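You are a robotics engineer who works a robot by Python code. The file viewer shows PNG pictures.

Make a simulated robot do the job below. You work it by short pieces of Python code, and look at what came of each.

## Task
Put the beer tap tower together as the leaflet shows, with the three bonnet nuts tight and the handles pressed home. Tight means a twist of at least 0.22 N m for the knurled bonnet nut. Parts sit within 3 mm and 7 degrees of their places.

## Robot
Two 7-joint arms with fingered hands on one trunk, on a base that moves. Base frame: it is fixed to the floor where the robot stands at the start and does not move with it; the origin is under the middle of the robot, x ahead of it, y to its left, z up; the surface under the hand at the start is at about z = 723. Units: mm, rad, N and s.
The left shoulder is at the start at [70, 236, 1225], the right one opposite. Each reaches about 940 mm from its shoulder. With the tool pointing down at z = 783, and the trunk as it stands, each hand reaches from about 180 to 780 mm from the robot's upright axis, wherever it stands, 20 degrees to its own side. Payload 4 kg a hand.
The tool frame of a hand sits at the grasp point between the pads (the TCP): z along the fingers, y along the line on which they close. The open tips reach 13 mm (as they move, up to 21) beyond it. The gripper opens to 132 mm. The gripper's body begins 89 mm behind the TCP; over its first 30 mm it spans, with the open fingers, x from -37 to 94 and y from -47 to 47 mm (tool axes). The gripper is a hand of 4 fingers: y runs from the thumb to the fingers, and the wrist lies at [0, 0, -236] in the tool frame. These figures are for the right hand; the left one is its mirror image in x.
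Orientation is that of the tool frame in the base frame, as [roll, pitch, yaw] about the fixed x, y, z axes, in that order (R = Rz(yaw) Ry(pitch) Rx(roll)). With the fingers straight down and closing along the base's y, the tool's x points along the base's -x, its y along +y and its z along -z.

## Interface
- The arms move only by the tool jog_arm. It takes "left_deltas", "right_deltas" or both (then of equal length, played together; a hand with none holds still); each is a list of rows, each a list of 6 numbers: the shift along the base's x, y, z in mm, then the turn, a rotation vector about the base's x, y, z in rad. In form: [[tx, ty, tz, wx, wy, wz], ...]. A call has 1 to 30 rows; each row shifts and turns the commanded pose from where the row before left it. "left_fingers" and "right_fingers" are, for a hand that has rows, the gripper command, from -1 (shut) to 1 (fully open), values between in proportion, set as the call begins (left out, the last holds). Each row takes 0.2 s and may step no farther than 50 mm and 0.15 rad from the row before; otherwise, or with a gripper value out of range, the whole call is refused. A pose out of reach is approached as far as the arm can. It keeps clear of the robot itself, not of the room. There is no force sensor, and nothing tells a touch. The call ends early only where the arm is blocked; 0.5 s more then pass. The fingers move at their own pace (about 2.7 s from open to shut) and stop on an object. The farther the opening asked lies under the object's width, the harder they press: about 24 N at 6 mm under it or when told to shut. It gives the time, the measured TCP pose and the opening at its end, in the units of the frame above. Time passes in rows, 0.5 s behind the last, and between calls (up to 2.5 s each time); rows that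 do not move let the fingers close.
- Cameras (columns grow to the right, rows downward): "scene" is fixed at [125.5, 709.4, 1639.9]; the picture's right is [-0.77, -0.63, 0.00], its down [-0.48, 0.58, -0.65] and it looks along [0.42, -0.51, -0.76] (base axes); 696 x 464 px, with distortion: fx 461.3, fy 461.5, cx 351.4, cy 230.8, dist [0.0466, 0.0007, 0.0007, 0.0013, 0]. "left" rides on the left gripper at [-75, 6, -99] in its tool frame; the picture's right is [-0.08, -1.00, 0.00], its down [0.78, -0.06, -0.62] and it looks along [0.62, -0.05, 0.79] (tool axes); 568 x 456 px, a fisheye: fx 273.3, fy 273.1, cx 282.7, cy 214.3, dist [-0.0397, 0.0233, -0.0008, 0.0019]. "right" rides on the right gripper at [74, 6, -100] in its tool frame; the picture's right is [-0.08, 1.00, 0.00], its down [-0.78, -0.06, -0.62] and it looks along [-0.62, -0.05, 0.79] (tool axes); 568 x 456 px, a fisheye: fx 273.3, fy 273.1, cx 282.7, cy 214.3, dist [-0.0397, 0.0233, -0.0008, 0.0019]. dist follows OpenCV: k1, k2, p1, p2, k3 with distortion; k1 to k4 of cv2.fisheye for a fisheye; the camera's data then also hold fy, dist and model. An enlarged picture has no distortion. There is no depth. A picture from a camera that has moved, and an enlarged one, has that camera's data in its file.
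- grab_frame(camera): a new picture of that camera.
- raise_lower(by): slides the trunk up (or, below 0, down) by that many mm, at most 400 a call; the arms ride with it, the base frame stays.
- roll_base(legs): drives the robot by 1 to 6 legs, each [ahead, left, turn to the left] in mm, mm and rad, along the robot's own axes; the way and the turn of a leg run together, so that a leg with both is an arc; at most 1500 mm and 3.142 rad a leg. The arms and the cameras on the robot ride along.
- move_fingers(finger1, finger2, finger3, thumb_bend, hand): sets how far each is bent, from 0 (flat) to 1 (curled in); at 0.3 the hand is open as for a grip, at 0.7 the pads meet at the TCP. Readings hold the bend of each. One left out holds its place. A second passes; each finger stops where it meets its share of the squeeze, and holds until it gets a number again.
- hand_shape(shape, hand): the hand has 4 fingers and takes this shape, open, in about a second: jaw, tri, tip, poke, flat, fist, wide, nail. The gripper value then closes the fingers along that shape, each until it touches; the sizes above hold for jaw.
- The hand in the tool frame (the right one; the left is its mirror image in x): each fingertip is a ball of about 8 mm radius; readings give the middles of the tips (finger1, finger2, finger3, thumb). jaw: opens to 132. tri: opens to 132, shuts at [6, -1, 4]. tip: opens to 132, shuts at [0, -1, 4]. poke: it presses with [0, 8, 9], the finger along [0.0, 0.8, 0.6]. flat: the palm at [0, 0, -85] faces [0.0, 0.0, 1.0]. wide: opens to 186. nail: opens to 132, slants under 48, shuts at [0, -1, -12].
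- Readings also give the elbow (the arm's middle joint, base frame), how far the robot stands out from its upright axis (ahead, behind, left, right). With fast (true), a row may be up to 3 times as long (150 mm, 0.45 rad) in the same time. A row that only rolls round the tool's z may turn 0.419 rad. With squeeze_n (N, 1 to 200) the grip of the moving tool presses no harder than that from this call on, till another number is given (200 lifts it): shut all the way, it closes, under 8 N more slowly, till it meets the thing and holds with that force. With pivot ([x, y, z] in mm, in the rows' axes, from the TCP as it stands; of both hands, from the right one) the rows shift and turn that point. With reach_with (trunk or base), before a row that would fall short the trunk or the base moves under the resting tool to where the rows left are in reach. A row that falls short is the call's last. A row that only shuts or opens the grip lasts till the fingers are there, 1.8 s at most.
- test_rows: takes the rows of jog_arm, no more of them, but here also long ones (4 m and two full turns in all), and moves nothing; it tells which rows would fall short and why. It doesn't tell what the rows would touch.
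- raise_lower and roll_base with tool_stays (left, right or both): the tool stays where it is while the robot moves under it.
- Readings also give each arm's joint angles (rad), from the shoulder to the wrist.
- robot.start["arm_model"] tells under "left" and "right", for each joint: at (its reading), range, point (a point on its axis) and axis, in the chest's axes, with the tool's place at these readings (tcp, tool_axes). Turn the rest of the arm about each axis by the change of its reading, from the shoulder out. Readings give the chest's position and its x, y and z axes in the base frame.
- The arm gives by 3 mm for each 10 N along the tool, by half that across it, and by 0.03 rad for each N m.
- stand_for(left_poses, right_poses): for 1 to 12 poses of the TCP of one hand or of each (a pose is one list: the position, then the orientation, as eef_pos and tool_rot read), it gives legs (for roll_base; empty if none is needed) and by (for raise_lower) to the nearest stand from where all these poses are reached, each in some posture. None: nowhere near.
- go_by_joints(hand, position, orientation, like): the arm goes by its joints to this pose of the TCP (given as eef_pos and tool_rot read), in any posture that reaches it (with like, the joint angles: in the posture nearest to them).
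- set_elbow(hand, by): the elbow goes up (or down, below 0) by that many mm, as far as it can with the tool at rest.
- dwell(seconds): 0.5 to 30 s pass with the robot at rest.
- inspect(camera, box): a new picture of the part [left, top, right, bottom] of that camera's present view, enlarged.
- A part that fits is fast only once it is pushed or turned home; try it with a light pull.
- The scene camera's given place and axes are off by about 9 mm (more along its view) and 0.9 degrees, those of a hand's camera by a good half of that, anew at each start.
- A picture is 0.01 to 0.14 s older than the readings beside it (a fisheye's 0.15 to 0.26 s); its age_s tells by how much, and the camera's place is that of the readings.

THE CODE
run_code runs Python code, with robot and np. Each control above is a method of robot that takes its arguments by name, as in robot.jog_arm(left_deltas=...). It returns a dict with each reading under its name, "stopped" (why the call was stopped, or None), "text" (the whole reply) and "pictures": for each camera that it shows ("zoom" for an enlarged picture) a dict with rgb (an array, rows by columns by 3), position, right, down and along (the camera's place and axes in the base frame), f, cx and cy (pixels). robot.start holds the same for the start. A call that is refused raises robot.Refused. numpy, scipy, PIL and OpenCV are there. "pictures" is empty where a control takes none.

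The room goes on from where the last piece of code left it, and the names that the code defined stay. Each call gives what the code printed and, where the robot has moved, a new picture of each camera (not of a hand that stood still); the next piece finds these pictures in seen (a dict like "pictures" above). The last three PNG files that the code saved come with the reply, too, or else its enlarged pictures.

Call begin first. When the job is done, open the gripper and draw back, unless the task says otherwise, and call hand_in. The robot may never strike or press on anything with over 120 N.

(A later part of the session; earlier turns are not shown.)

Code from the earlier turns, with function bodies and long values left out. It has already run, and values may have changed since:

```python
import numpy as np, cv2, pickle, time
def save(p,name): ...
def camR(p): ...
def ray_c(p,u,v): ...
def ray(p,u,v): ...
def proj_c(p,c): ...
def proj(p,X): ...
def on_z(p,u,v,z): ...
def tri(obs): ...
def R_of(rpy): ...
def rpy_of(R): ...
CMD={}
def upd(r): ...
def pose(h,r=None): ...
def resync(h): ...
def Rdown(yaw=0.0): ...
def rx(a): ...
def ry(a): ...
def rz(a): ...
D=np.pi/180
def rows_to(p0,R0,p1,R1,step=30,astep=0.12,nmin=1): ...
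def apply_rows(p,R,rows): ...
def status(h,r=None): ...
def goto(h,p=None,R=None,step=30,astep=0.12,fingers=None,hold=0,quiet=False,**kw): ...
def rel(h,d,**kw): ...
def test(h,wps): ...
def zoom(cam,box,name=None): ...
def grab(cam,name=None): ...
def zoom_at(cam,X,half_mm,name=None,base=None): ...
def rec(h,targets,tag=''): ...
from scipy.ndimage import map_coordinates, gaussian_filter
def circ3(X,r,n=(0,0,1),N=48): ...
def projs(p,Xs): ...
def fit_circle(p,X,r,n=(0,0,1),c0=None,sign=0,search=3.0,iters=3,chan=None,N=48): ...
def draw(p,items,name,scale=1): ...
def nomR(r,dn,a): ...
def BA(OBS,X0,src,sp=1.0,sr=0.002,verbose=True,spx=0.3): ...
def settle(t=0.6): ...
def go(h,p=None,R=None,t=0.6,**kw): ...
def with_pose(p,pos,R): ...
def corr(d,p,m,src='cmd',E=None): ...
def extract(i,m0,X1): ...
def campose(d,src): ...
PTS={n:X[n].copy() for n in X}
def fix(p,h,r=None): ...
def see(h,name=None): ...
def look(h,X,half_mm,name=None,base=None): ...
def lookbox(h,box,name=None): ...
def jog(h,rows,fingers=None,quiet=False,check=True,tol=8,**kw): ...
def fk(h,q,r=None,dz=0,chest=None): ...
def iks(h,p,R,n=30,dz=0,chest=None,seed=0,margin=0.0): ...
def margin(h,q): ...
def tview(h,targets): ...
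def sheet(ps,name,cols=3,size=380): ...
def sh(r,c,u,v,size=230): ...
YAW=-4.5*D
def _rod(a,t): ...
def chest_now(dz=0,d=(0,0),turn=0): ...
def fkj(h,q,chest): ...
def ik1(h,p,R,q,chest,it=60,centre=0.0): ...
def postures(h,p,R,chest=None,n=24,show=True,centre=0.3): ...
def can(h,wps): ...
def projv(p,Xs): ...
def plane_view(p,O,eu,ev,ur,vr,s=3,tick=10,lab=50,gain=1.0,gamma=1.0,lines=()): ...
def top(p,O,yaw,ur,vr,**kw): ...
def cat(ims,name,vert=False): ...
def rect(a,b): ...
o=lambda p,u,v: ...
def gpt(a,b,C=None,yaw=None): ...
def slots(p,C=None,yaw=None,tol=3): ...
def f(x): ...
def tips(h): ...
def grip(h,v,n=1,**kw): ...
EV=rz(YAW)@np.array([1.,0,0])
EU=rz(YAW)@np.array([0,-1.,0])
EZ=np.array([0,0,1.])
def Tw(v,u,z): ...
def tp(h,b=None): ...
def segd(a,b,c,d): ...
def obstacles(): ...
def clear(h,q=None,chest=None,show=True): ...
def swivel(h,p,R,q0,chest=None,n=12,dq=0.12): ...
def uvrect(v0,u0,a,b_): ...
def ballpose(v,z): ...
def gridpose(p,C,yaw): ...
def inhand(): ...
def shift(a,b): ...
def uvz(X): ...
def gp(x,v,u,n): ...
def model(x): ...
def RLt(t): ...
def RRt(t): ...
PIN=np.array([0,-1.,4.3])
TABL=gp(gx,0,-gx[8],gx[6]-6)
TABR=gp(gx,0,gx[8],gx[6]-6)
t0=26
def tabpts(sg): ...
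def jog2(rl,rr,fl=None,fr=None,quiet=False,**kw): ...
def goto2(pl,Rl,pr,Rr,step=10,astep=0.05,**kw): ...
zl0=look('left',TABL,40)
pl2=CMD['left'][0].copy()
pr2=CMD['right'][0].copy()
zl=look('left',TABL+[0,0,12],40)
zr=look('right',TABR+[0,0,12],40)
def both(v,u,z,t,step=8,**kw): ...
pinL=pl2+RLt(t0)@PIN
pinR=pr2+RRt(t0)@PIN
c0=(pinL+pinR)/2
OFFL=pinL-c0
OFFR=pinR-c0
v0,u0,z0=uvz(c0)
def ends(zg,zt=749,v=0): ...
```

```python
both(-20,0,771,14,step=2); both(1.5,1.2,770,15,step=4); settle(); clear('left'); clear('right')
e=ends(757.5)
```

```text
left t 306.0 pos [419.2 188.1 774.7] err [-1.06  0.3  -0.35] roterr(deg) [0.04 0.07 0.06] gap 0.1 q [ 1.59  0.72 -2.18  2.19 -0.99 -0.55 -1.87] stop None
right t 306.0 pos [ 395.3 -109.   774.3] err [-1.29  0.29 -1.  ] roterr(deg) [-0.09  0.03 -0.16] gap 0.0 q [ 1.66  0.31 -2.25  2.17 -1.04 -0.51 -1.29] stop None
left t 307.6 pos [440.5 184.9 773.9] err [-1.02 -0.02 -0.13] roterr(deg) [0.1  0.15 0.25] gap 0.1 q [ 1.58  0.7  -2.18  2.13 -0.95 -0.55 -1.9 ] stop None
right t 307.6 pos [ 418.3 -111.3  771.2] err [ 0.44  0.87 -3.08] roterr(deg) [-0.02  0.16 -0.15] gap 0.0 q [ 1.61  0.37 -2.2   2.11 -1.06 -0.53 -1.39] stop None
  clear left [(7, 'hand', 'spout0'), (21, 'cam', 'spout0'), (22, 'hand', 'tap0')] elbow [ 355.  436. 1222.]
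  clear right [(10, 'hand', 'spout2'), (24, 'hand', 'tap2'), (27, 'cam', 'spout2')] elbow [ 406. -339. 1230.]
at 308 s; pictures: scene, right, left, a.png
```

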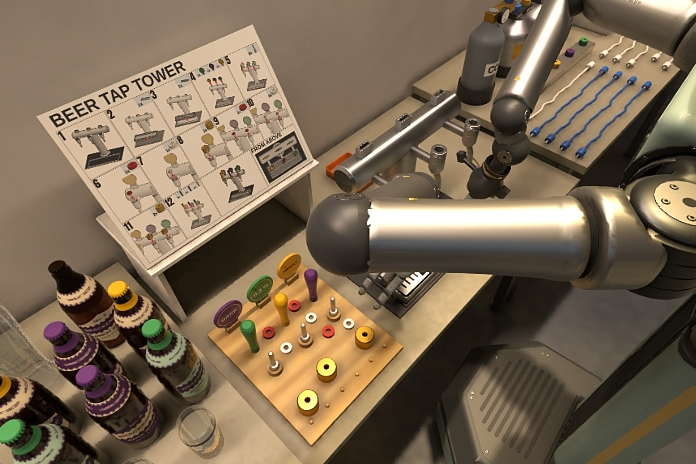

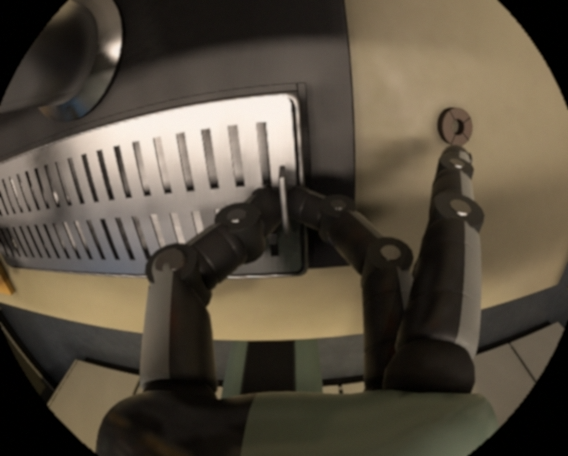

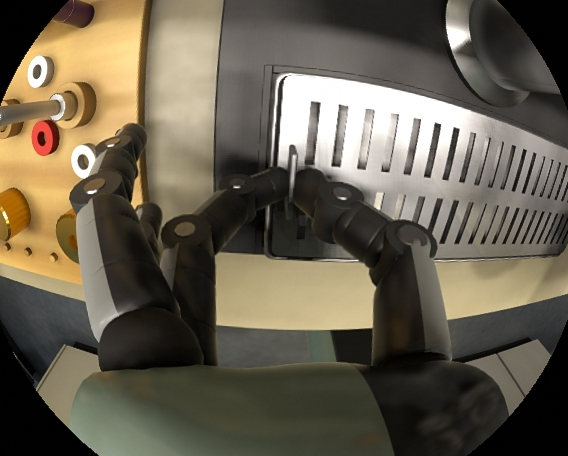

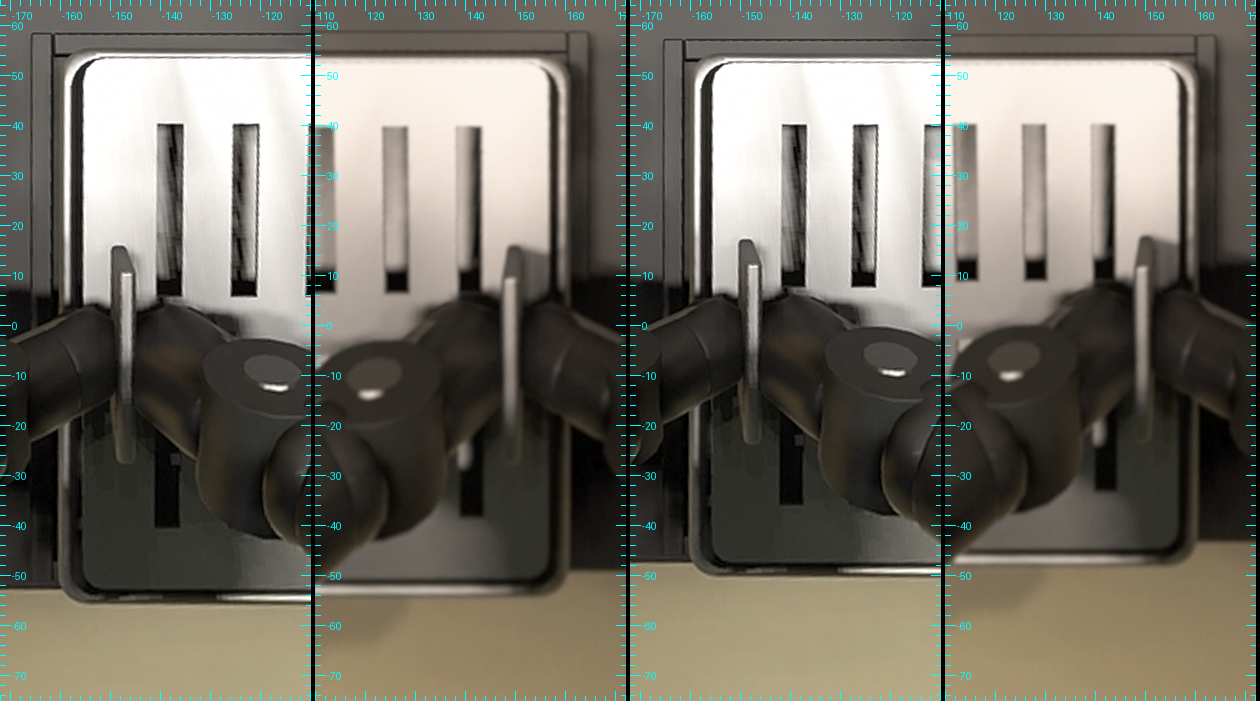

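```python
both(1.5,1.2,771.5,16,step=2,quiet=True); both(-1,0.7,771,16,step=2,quiet=True); settle(0.5)
both(-1,0.7,762,16,step=2); settle(); status('left'); status('right')
e=ends(749.01,749)
```

```text
left t 311.5 pos [436.5 185.9 765.4] err [-2.5   0.28 -0.61] roterr(deg) [ 0.02 -0.1   0.18] gap 0.1 q [ 1.56  0.7  -2.19  2.13 -0.93 -0.59 -1.92] stop None
right t 311.5 pos [ 414.4 -111.2  765.2] err [-0.94  0.27 -1.06] roterr(deg) [-0.25  0.03 -0.39] gap 0.0 q [ 1.58  0.35 -2.21  2.11 -1.06 -0.57 -1.37] stop None
left t 312.1 pos [436.4 185.9 765.4] err [-2.6   0.28 -0.61] roterr(deg) [ 0.02 -0.1   0.18] gap 0.1 q [ 1.56  0.7  -2.19  2.13 -0.93 -0.59 -1.92] stop None
right t 312.1 pos [ 414.3 -111.2  765.1] err [-1.04  0.27 -1.16] roterr(deg) [-0.25  0.03 -0.39] gap 0.0 q [ 1.58  0.35 -2.21  2.11 -1.06 -0.57 -1.37] stop None
at 312 s; pictures: scene, right, left, a.png
```

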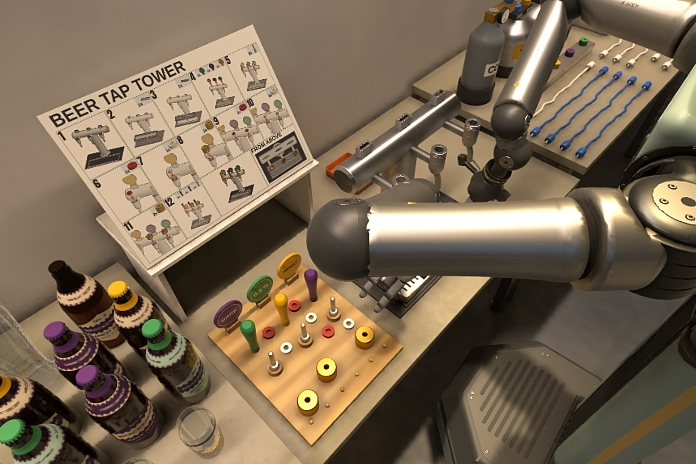

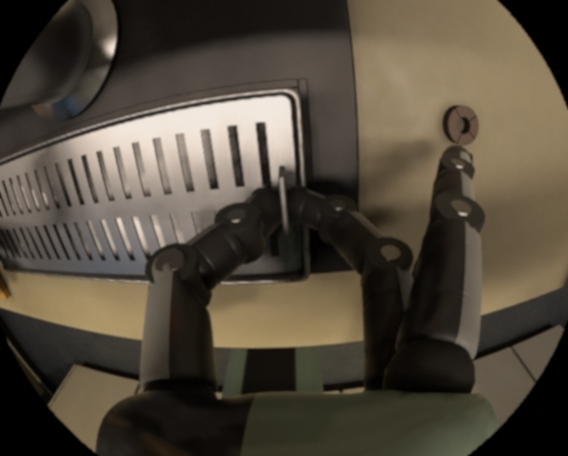

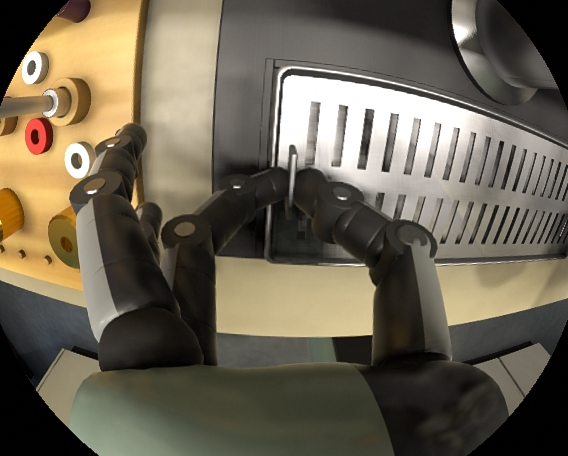

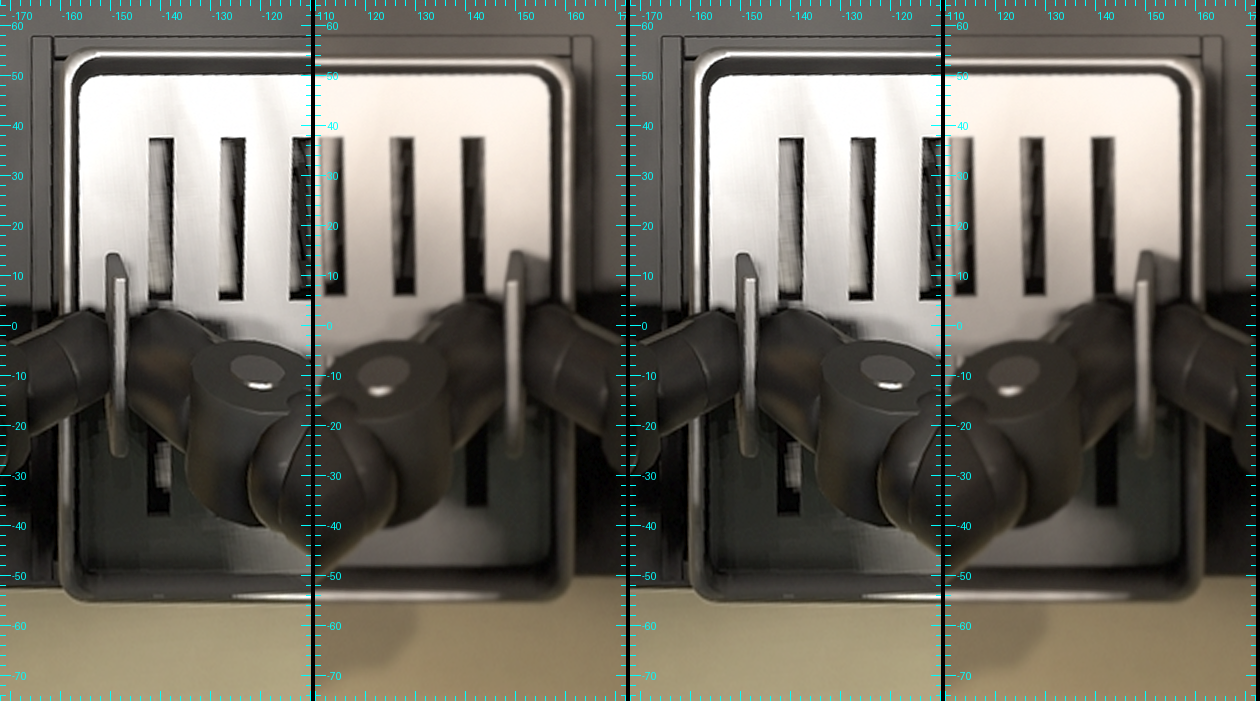

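```python
both(-0.7,0.7,757.5,16,step=1.5); settle()
jog2([[0]*6]*3,[[0]*6]*3,-0.8,-0.8); settle(); tips('left'); tips('right')
both(-8,0.7,780,18,step=6); settle(); clear('left'); clear('right')
e=ends(733.5,749)
```

```text
left t 313.2 pos [438.4 185.8 762.7] err [-0.9   0.2   1.19] roterr(deg) [ 0.13 -0.22  0.32] gap 0.1 q [ 1.55  0.7  -2.19  2.12 -0.92 -0.6  -1.93] stop None
right t 313.2 pos [ 415.5 -111.4  763.1] err [-0.13  0.1   1.34] roterr(deg) [-0.1  -0.09 -0.34] gap 0.0 q [ 1.58  0.35 -2.22  2.1  -1.05 -0.58 -1.38] stop None
left t 315.9 pos [436.  185.5 761.4] err [-3.3  -0.1  -0.11] roterr(deg) [-0.04 -0.1   0.27] gap 15.0 q [ 1.55  0.7  -2.19  2.12 -0.92 -0.59 -1.93] stop None
right t 315.9 pos [ 414.9 -108.3  764.7] err [-0.73  3.2   2.94] roterr(deg) [ 0.03  0.07 -0.19] gap 14.5 q [ 1.58  0.35 -2.21  2.1  -1.05 -0.58 -1.37] stop None
tip gap 13.7 bend [0.02, 0.65, 0.02, 0.65] [[-23.6, 99.5, -10.4], [0.3, 15.0, 5.6], [23.3, 99.9, -10.5], [-0.4, -15.1, 2.8]]
tip gap 12.7 bend [0.01, 0.66, 0.01, 0.66] [[22.7, 101.8, -11.8], [-0.2, 14.0, 5.3], [-23.0, 103.5, -12.2], [0.1, -15.9, 4.3]]
left t 317.8 pos [429.6 185.8 783.7] err [-2.28 -0.38 -0.27] roterr(deg) [-0.02  0.18  0.22] gap 13.6 q [ 1.59  0.72 -2.18  2.2  -0.96 -0.63 -1.87] stop None
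right t 317.8 pos [ 406.9 -110.6  783.1] err [-1.31  0.31 -1.11] roterr(deg) [-0.03  0.07 -0.27] gap 13.2 q [ 1.61  0.34 -2.2   2.17 -1.11 -0.6  -1.28] stop None
  clear left [(13, 'cam', 'spout0'), (22, 'hand', 'spout0'), (39, 'hand', 'tap0')] elbow [ 348.  444. 1224.]
  clear right [(18, 'cam', 'spout2'), (24, 'hand', 'spout2'), (41, 'hand', 'tap2')] elbow [ 407. -329. 1232.]
at 318 s; pictures: scene, right, left, a.png
```

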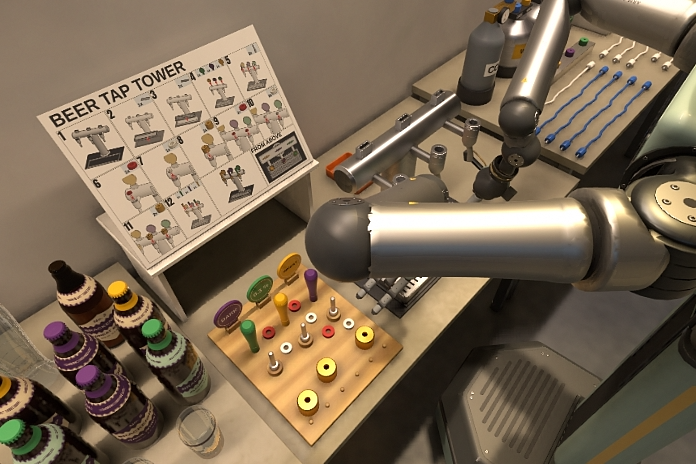

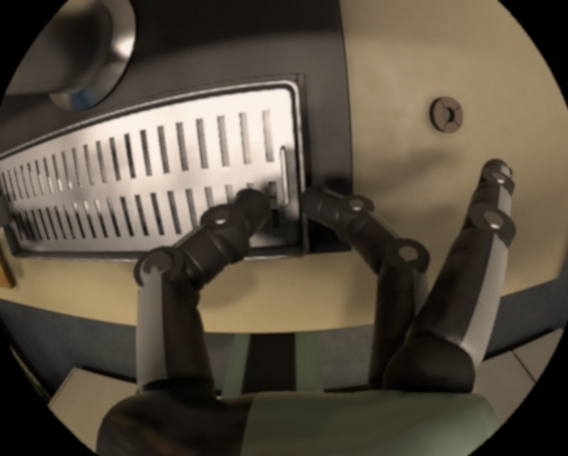

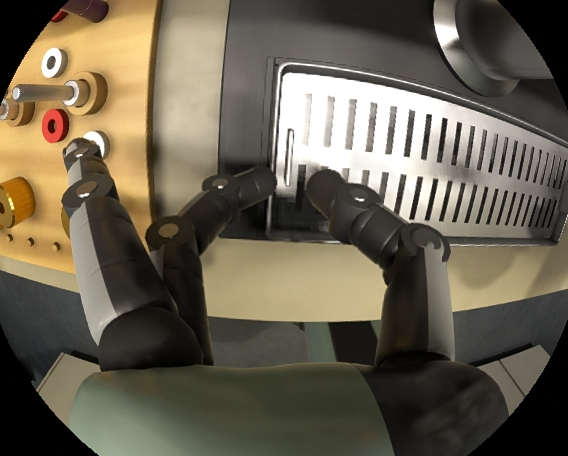

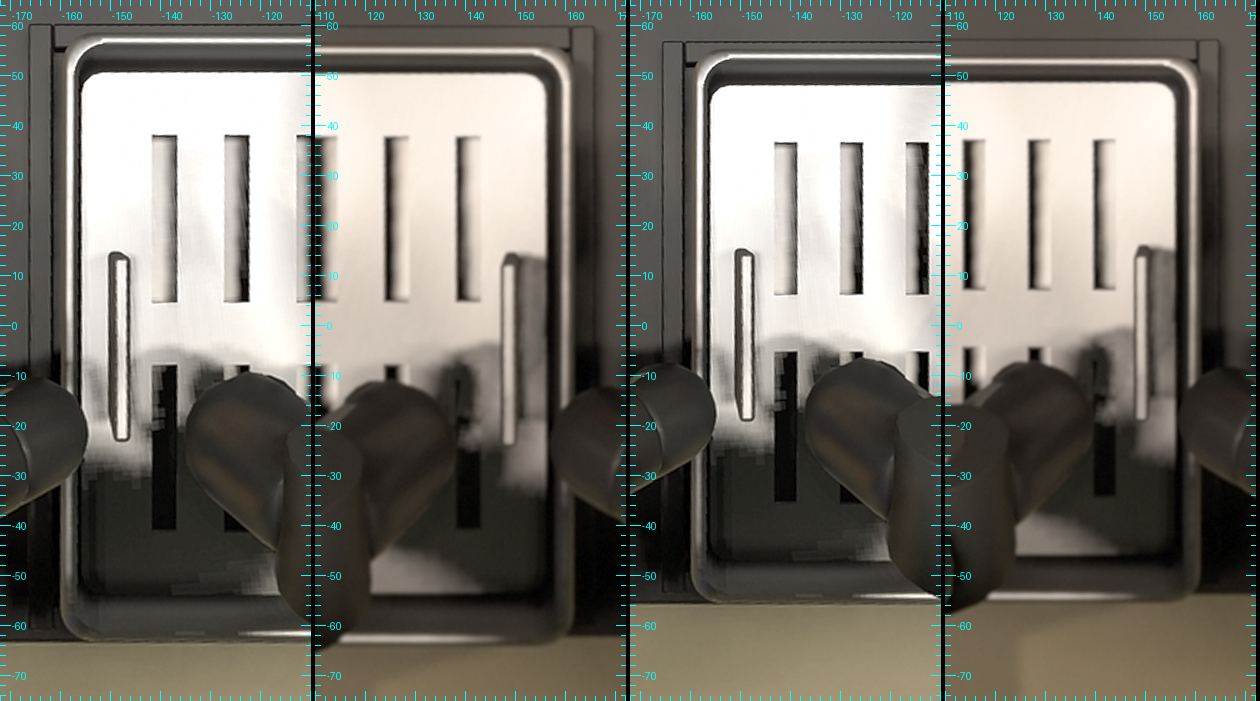

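```python
both(-60,0.7,785,16,step=15); clear('left'); clear('right')
goto('right',Tw(-50,300,800),RRt(12),step=25); clear('right')
goto('right',[420,-330,900],rz(YAW)@ry(-10*D)@Rdown(135*D),step=25); clear('right')
goto('left',Tw(-55,-215,815),RLt(12),step=20); clear('left')
goto('left',[410,330,880],RLt(12),step=25); clear('left')
go('left',[540,420,900],ry(-50*D)@Rdown(0),fingers=1); clear('left')
b=see('left'); BV=[]
BG=[np.array([655,500,790.]),np.array([648,405,790.]),np.array([640,310,790.])]
BV.append([look('left',x,55,base=b) for x in BG]); cat(BV[-1],'a.png')
```

```text
left t 319.7 pos [378.9 189.1 789.7] err [-1.28 -1.15  0.69] roterr(deg) [ 0.36 -0.07  0.1 ] gap 13.6 q [ 1.58  0.73 -2.2   2.33 -1.04 -0.69 -1.74] stop None
right t 319.7 pos [ 355.8 -105.7  788.7] err [-0.72  1.14 -0.56] roterr(deg) [ 0.11  0.24 -0.23] gap 13.2 q [ 1.59  0.28 -2.2   2.29 -1.21 -0.63 -1.08] stop None
  clear left [(18, 'cam', 'spout0'), (55, 'cam', 'tap0'), (63, 'hand', 'spout0')] elbow [ 346.  445. 1221.]
  clear right [(25, 'cam', 'spout2'), (60, 'cam', 'tap2'), (66, 'hand', 'spout2')] elbow [ 411. -309. 1225.]
right t 321.6 pos [ 355.4 -255.5  800.5] err [-0.62  2.05  0.5 ] roterr(deg) [ 0.13 -0.16 -0.17] gap 13.2 q [ 1.59  1.01 -2.15  2.4  -1.11 -0.61 -1.78] stop None
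  clear right [(150, 'hand', 'spout2'), (153, 'hand', 'tap2'), (154, 'cam', 'spout2')] elbow [ 276. -518. 1219.]
right t 324.2 pos [ 418.7 -328.7  900.8] err [-1.3  1.3  0.8] roterr(deg) [-0.03 -0.22 -0.23] gap 13.2 q [ 1.84  1.24 -1.96  2.31 -1.33 -0.19 -1.24] stop None
  clear right [(172, 'hand', 'bar'), (187, 'hand', 'tap2'), (200, 'hand', 'spout2')] elbow [ 206. -557. 1258.]
left t 325.4 pos [389.7 255.4 817.1] err [-1.74 -0.85  2.1 ] roterr(deg) [-0.04 -0.09 -0.07] gap 13.6 q [ 1.65  1.03 -2.11  2.34 -1.1  -0.48 -2.01] stop None
  clear left [(65, 'cam', 'spout0'), (74, 'cam', 'tap0'), (78, 'hand', 'spout0')] elbow [ 273.  518. 1233.]
left t 326.9 pos [407.2 329.  879.9] err [-2.8 -1.  -0.1] roterr(deg) [ 0.03 -0.09 -0.05] gap 13.6 q [ 1.84  1.31 -2.02  2.34 -1.25 -0.25 -2.23] stop None
  clear left [(120, 'cam', 'bar'), (128, 'hand', 'tap0'), (130, 'cam', 'tap0')] elbow [ 188.  561. 1245.]
left t 329.2 pos [538.7 418.8 901.7] err [-1.3 -1.2  1.7] roterr(deg) [-0.13  0.38 -0.07] gap 131.9 q [ 1.64  1.62 -2.09  2.18 -0.29 -0.55 -3.01] stop None
  clear left [(188, 'hand', 'bar'), (192, 'cam', 'bar'), (200, 'hand', 'tap0')] elbow [  81.  582. 1212.]
at 329 s; pictures: scene, right, left, a.png
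```

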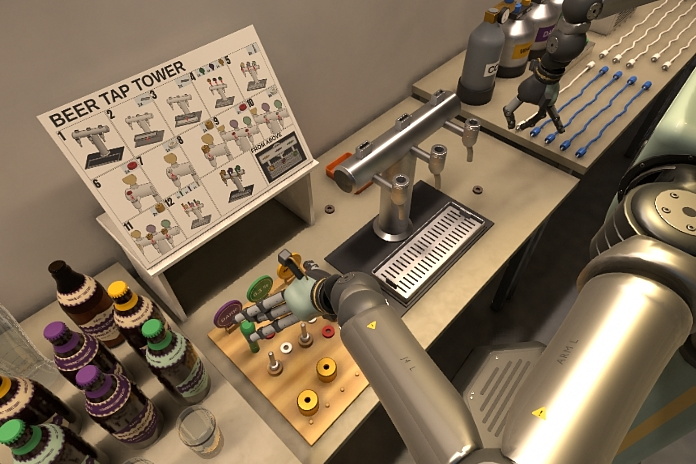

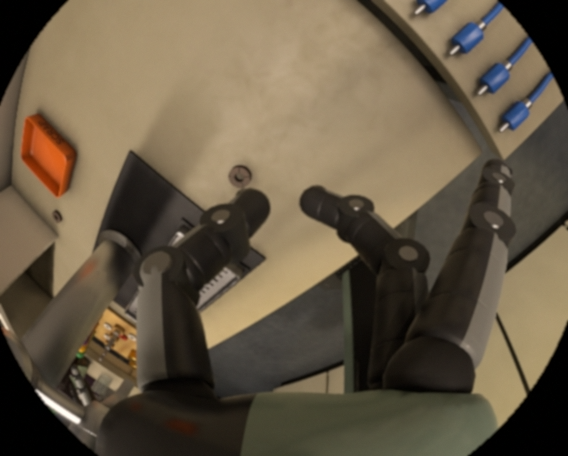

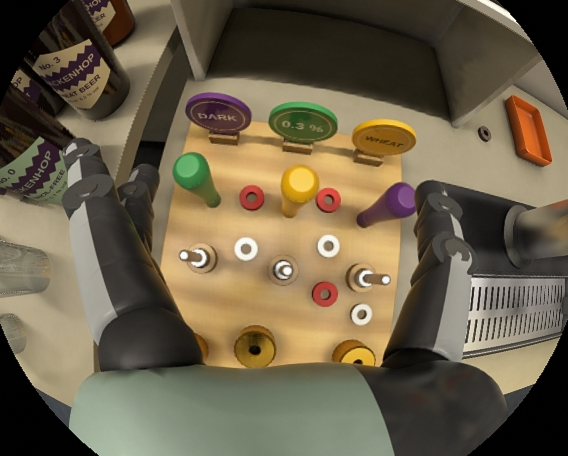

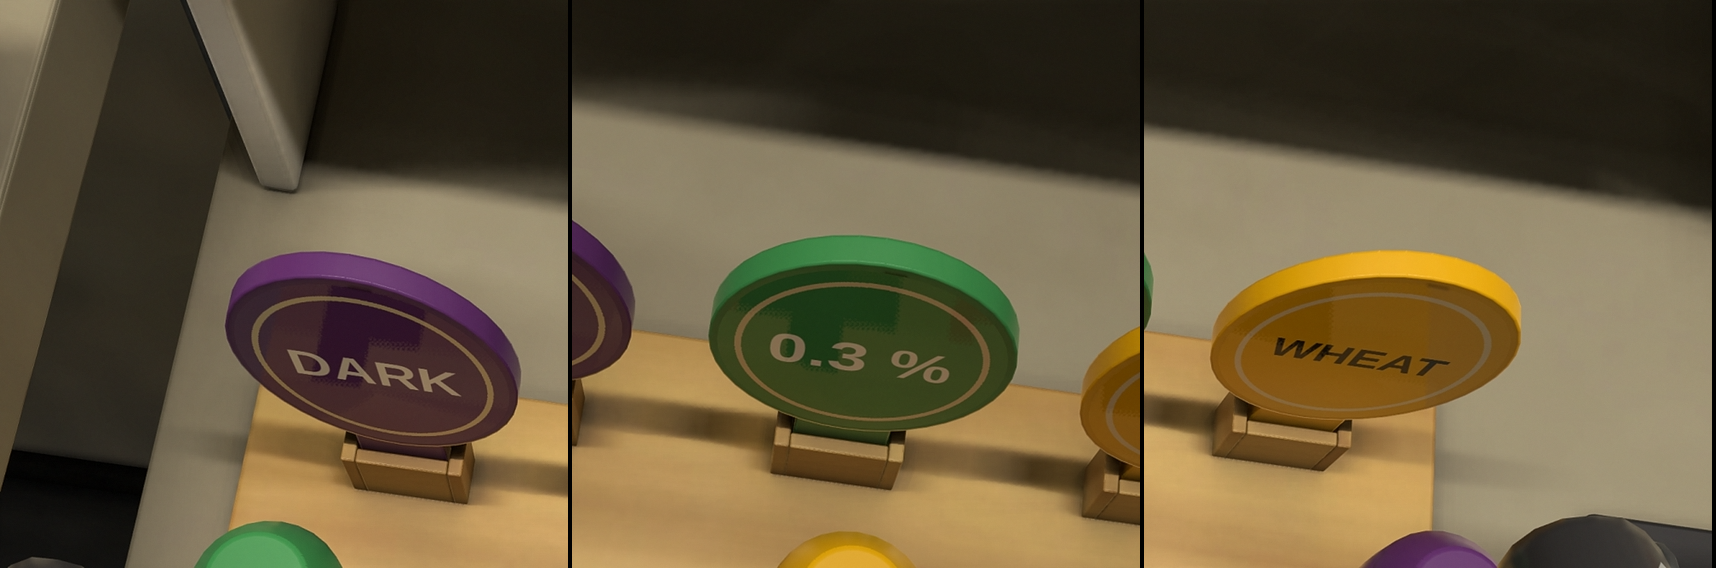

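```python
BG=[np.array([640,488,785.]),np.array([633,403,785.]),np.array([626,318,785.])]
HD=[np.array([575,488,825.]),np.array([568,403,825.]),np.array([561,318,825.])]
BV=[BV[-1]+[look('left',x,45,base=b) for x in HD]]
SZ=[zoom('scene',[385,105,500,195]),zoom('scene',[380,85,460,145])]
for c in [([600,400,930],ry(-25*D)@Rdown(15*D)),([540,420,930],ry(-10*D)@Rdown(80*D)),([480,420,900],ry(-15*D)@Rdown(170*D))]:
    go('left',*c); b=see('left'); BV.append([look('left',x,45,base=b) for x in BG+HD])
LV=[look('left',PTS[n]-[0,0,35],45,base=b) for n in ('T1','T2','T3')]+[look('left',PTS[n]-[0,0,10],30,base=b) for n in ('N2','W2')]+[look('left',[478,347,738],25,base=b)]
sheet([z for v in BV for z in v],'a.png',6,260); sheet(LV,'b.png',3,450)
```

```text
left t 331.3 pos [597.6 398.  929.5] err [-2.4 -2.  -0.5] roterr(deg) [0.18 0.02 0.09] gap 131.7 q [ 1.8   1.19 -1.9   1.83 -1.09 -0.2  -2.28] stop None
left t 334.2 pos [539.6 419.1 930.4] err [-0.4 -0.9  0.4] roterr(deg) [0.06 0.42 0.17] gap 131.7 q [ 1.84  1.17 -1.87  1.75 -1.35 -0.   -1.16] stop None
left t 338.0 pos [478.  418.9 900.7] err [-2.  -1.1  0.7] roterr(deg) [-0.29 -0.08  0.02] gap 131.7 q [ 1.74  1.4  -1.83  2.05 -1.26 -0.17  0.45] stop None
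at 338 s; pictures: scene, left, a.png, b.png
```

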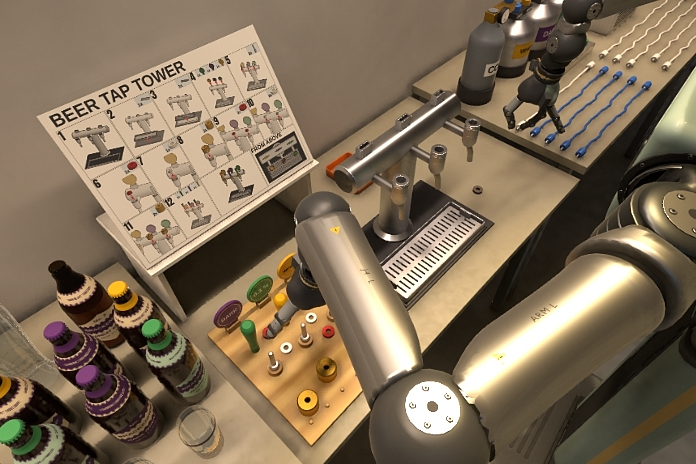

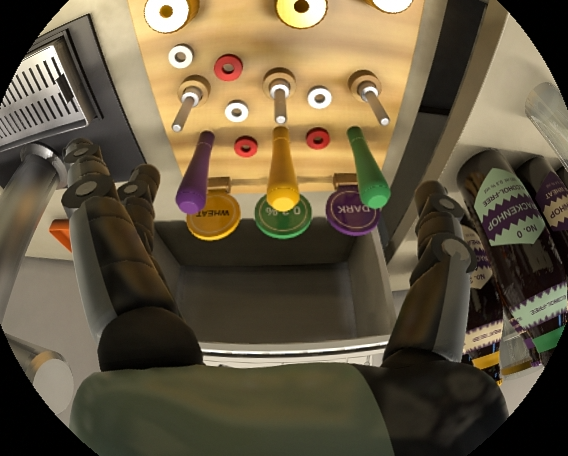

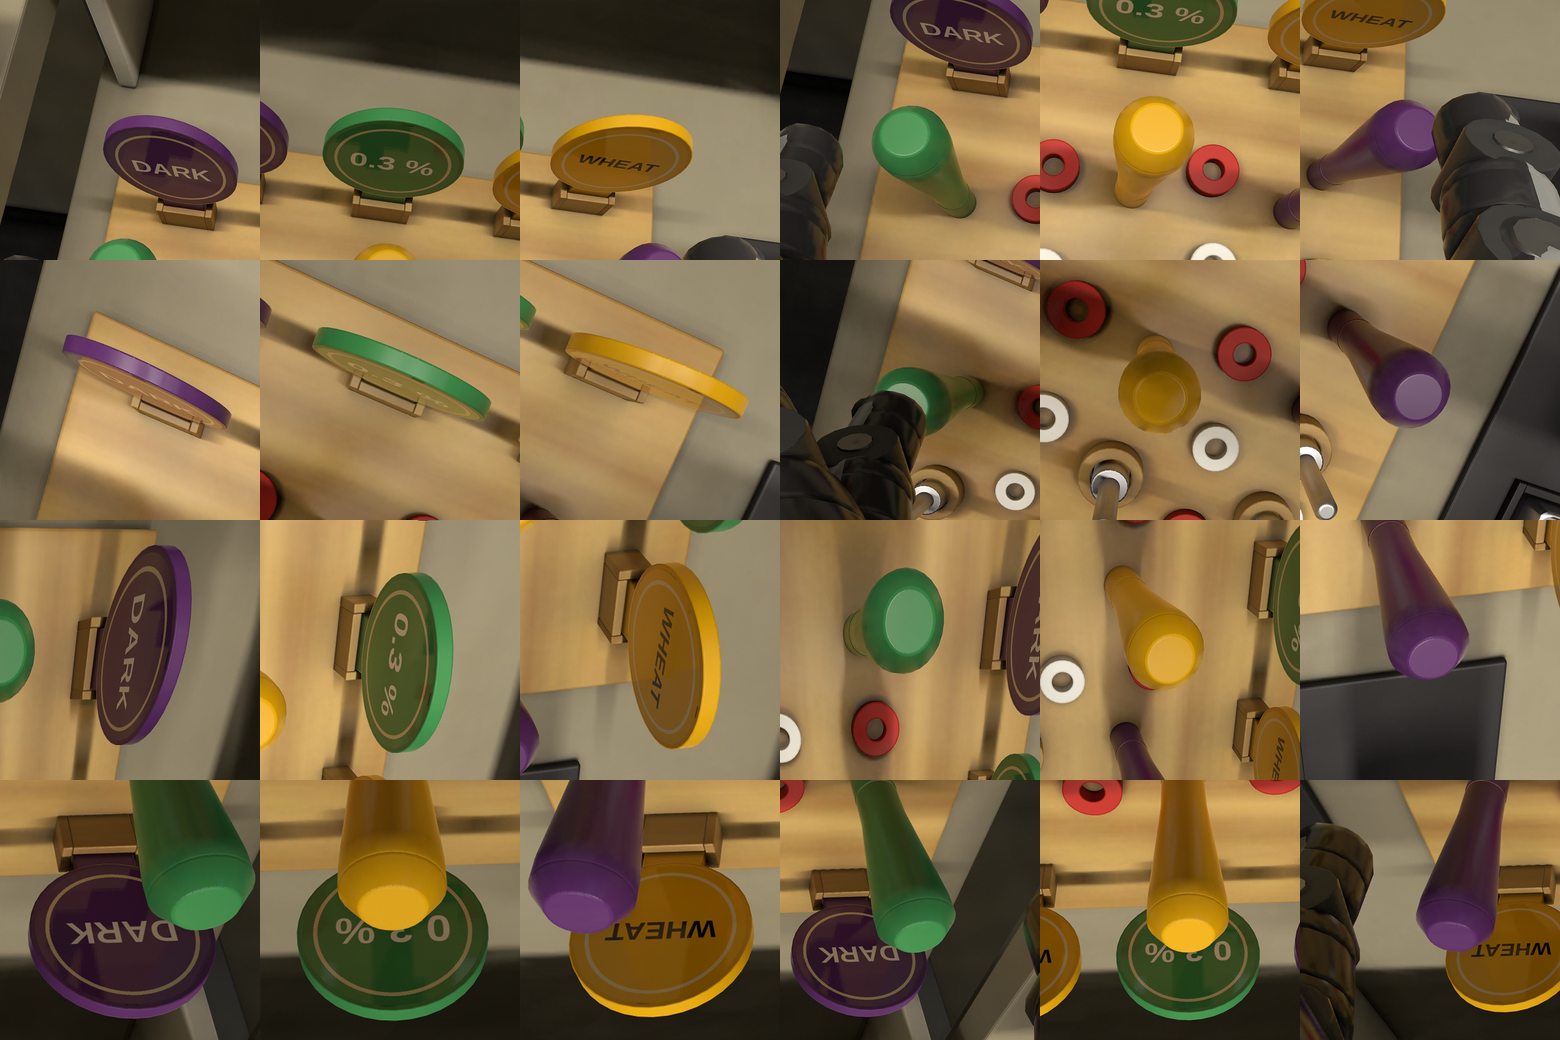

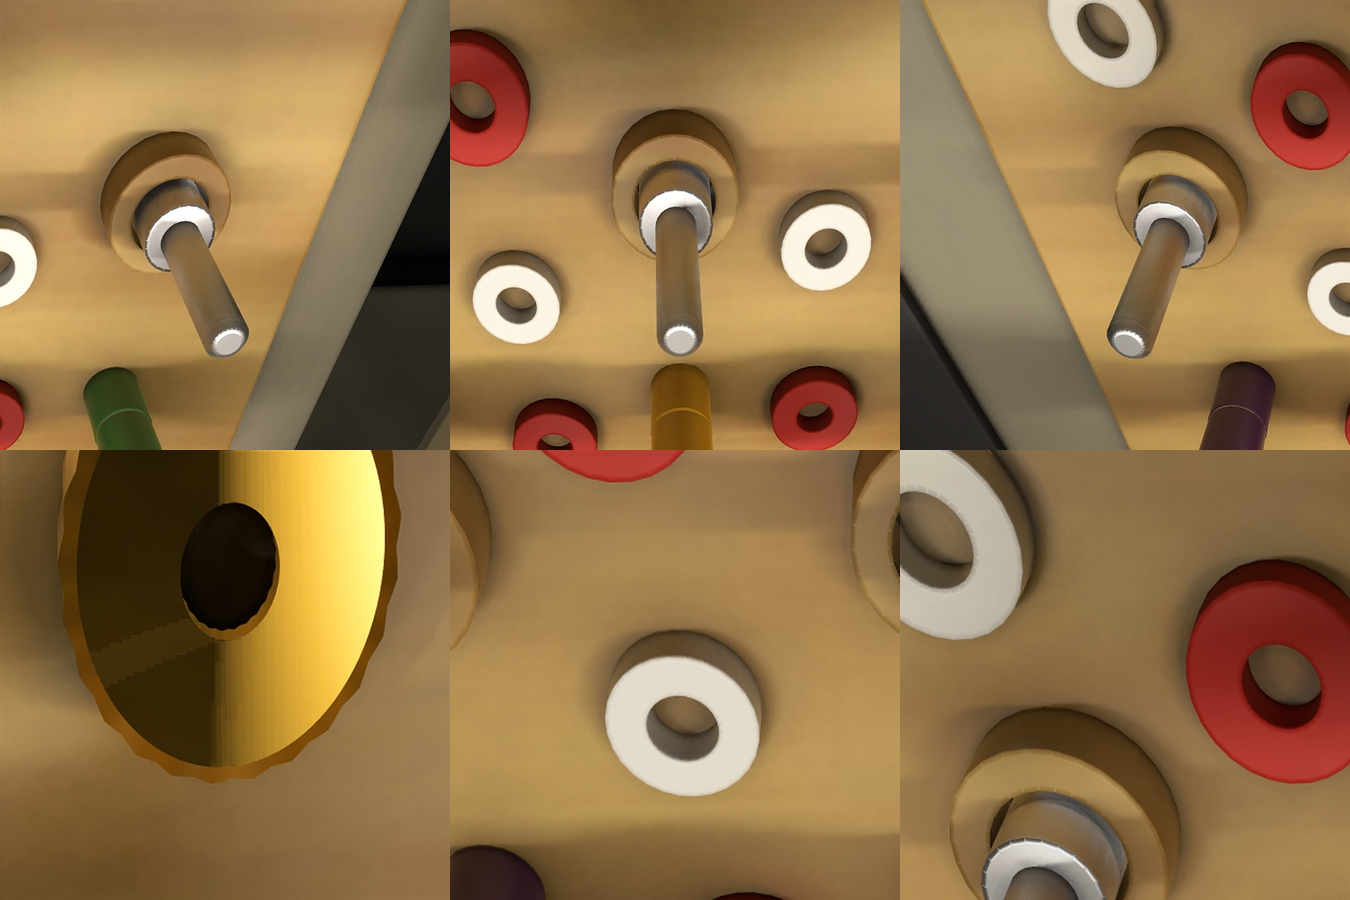

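```python
def shp(V,r,c,u,v,size):
    p=V[r][c]; s=p['rgb'].shape[0]/size; return (p,(u-c*size+.5)*s-.5,(v-r*size+.5)*s-.5)
def multi(obs,r,n=(0,0,1),its=3,search=6,**kw):
    X,res=tri(obs)
    for it in range(its):
        o2=[];ss=[]
        for p,u,v in obs:
            c,s_,rms=fit_circle(p,X,r,n,c0=(u,v) if it==0 else None,search=search if it==0 else 4,iters=4,**kw); o2.append((p,*c)); ss.append(s_)
        X,res=tri(o2); r=r*np.median(ss)
    print(X,'r %.2f'%r,res,np.round(ss,3)); return X,r
bi={0:[(0,171,169),(2,140,648),(3,122,928)],1:[(0,393,161),(2,399,665),(3,392,930)],2:[(0,620,162),(2,667,657),(3,660,930)]}
for k in bi: BG[k],rb=multi([shp(BV,r,k,u,v,260) for r,u,v in bi[k]],31.5,-EV,search=8,chan=(1,-.6,.4) if k==0 else ((-.6,1,0) if k==1 else (1,0,-1)))
hi={0:[(0,904,133),(2,911,620),(3,918,932)],1:[(0,1155,123),(1,1159,404),(2,1170,657),(3,1189,934)],2:[(0,1411,124),(1,1421,396),(2,1428,661),(3,1455,935)]}
for k in hi: HD[k],rh=multi([shp(BV,r,k+3,u,v,260) for r,u,v in hi[k]],8.5,search=8,sign=1)
ims=[draw(BV[r][k],[circ3(BG[k],rb,-EV,90),circ3(BG[k]+6*EV,rb,-EV,90)],None) for r in (1,2,3) for k in range(3)]
sheet(ims,'a.png',3,400)
def vview(p,X,ur,vr,s=8,**kw):
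    d=np.array(X)-p['position']; d[2]=0; d/=np.linalg.norm(d); return plane_view(p,[X[0],X[1],0],np.cross(d,EZ),EZ,ur,vr,s=s,tick=2,lab=10,**kw)
cat([vview(LV[1],PTS['T2'],(-22,22),(715,815)),vview(BV[3][4],HD[1],(-22,22),(760,860))],'b.png')
```

```text
[651.64 489.21 782.01] r 31.80 [0.45, 0.25, 0.32] [1.01 1.   1.  ]
[640.89 401.96 787.79] r 32.16 [0.19, 0.21, 0.17] [0.99 0.99 1.02]
[632.58 316.77 788.52] r 33.87 [0.85, 0.87, 0.42] [1.02 1.02 1.  ]
[573.78 493.02 837.27] r 8.88 [0.42, 0.07, 0.35] [1.   0.99 1.05]
[566.89 408.25 837.3 ] r 8.84 [0.79, 0.07, 0.35, 0.42] [1.   0.96 0.99 1.06]
[560.08 323.56 837.3 ] r 8.75 [0.49, 0.38, 0.21, 0.64] [0.99 0.96 1.   1.04]
at 338 s; pictures: a.png, b.png
```

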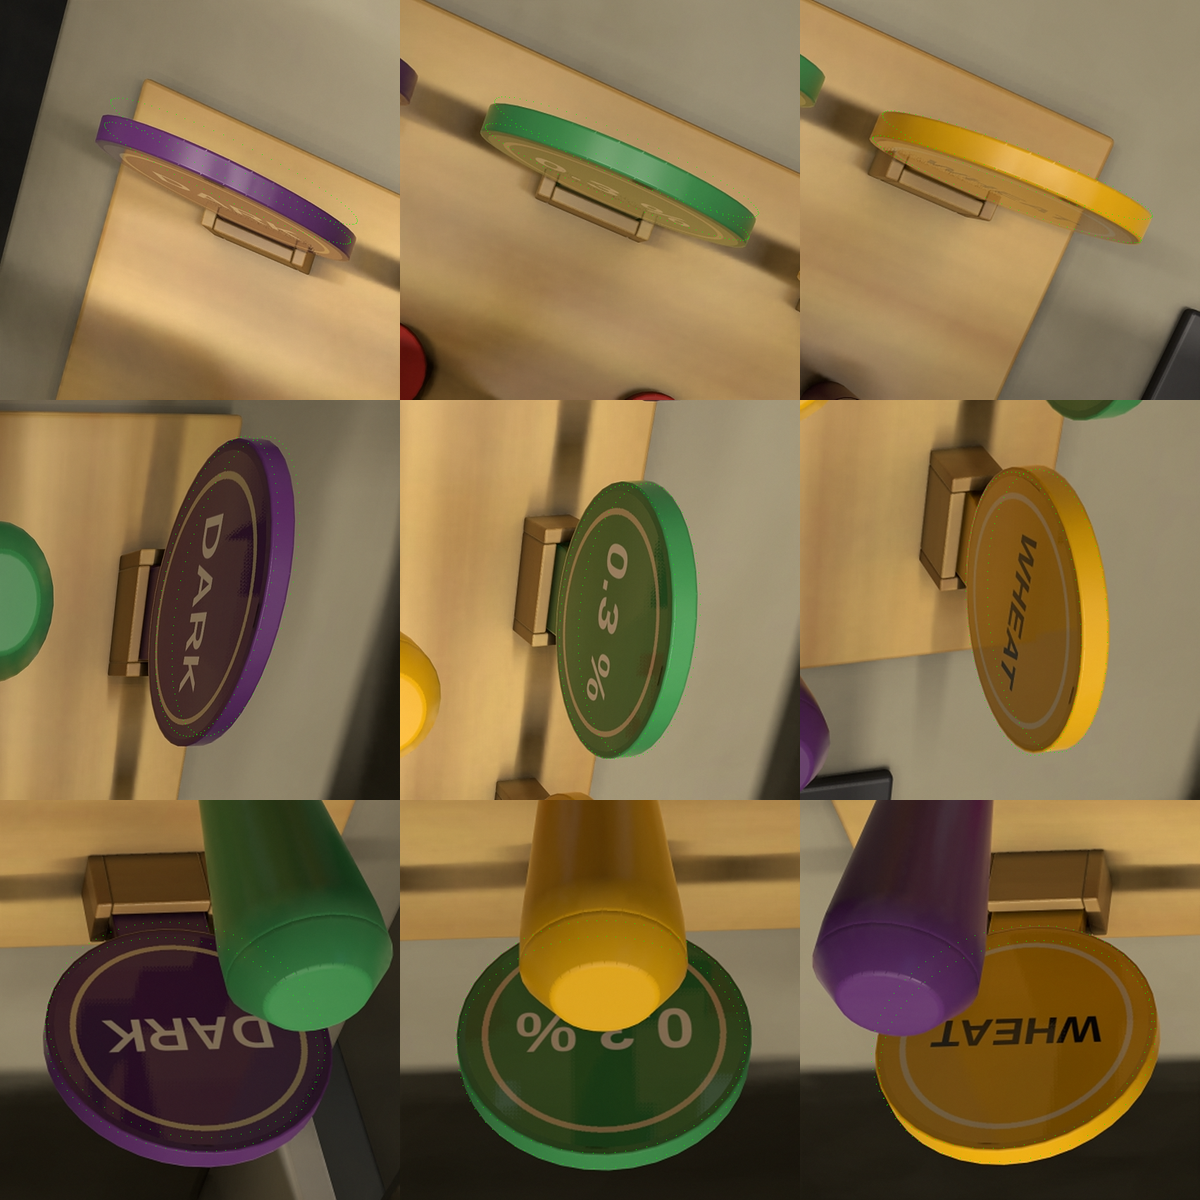

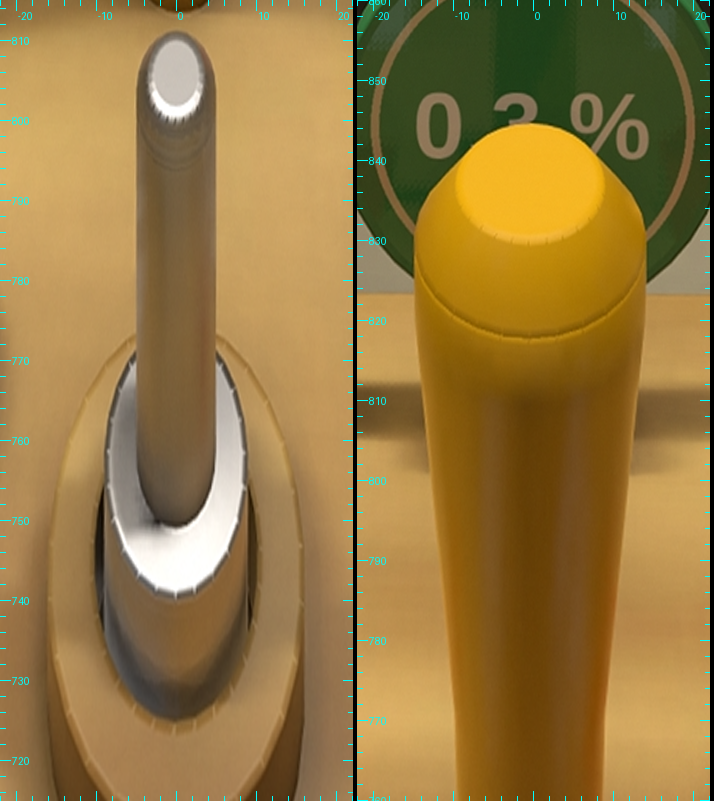

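```python
from scipy.optimize import minimize
def ringfit(ps,X,r,n,free_n=False):
    x=np.r_[X,r]
    for sg in (5,2.5,1.2):
        gs=[]
        for p in ps:
            g=p['rgb'][...,2].astype(float); g=np.clip(gaussian_filter(g,sg)-gaussian_filter(g,sg*2.5),-8,25); gs.append(g)
        def f(x):
            C=circ3(x[:3],x[3],n,120); return -sum(map_coordinates(g,projv(p,C)[:,::-1].T,order=1,mode='nearest').mean() for p,g in zip(ps,gs))
        s=minimize(f,x,method='Nelder-Mead',options=dict(initial_simplex=np.vstack([x,x+np.eye(4)*0.6]),xatol=.02,fatol=1e-4)); x=s.x
    return x,s.fun
for k in range(3):
    x,fv=ringfit([BV[r][k] for r in (0,2,3)],HD[k]*[1,1,0]+73*EV+[0,0,788],26.5,-EV); print(x,fv,(x[:3]-HD[k])@EV,(x[:3]-HD[k])@EU); BG[k]=x[:3]
ims=[draw(BV[r][k],[circ3(BG[k],x[3],-EV,60),circ3(BG[k],32.5,-EV,90),circ3(BG[k]+6*EV,32.5,-EV,90)],None) for r in (1,2) for k in range(3)]
sheet(ims,'a.png',3,480)
cat([plane_view(BV[3][1],BG[1]*[1,1,0],EU,EZ,(-40,40),(715,830),s=6,tick=2,lab=10),plane_view(BV[3][1],BG[1]*[1,1,0]-4.8*EV,EU,EZ,(-40,40),(715,830),s=6,tick=2,lab=10),plane_view(BV[3][0],BG[0]*[1,1,0],EU,EZ,(-40,40),(715,830),s=6,tick=2,lab=10),plane_view(BV[3][0],BG[0]*[1,1,0]-4.8*EV,EU,EZ,(-40,40),(715,830),s=6,tick=2,lab=10)],'b.png')
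```

```text
[645.63 487.41 789.09  27.45] -17.28499146188706 72.06566109601256 -0.04335907170544055
[638.77 403.39 789.55  27.43] -13.985318449564534 72.03604875832654 -0.7971122181271769
[632.07 318.4  789.35  27.42] -18.196241053629592 72.17287080123874 -0.5086171155078847
at 338 s; pictures: a.png, b.png
```

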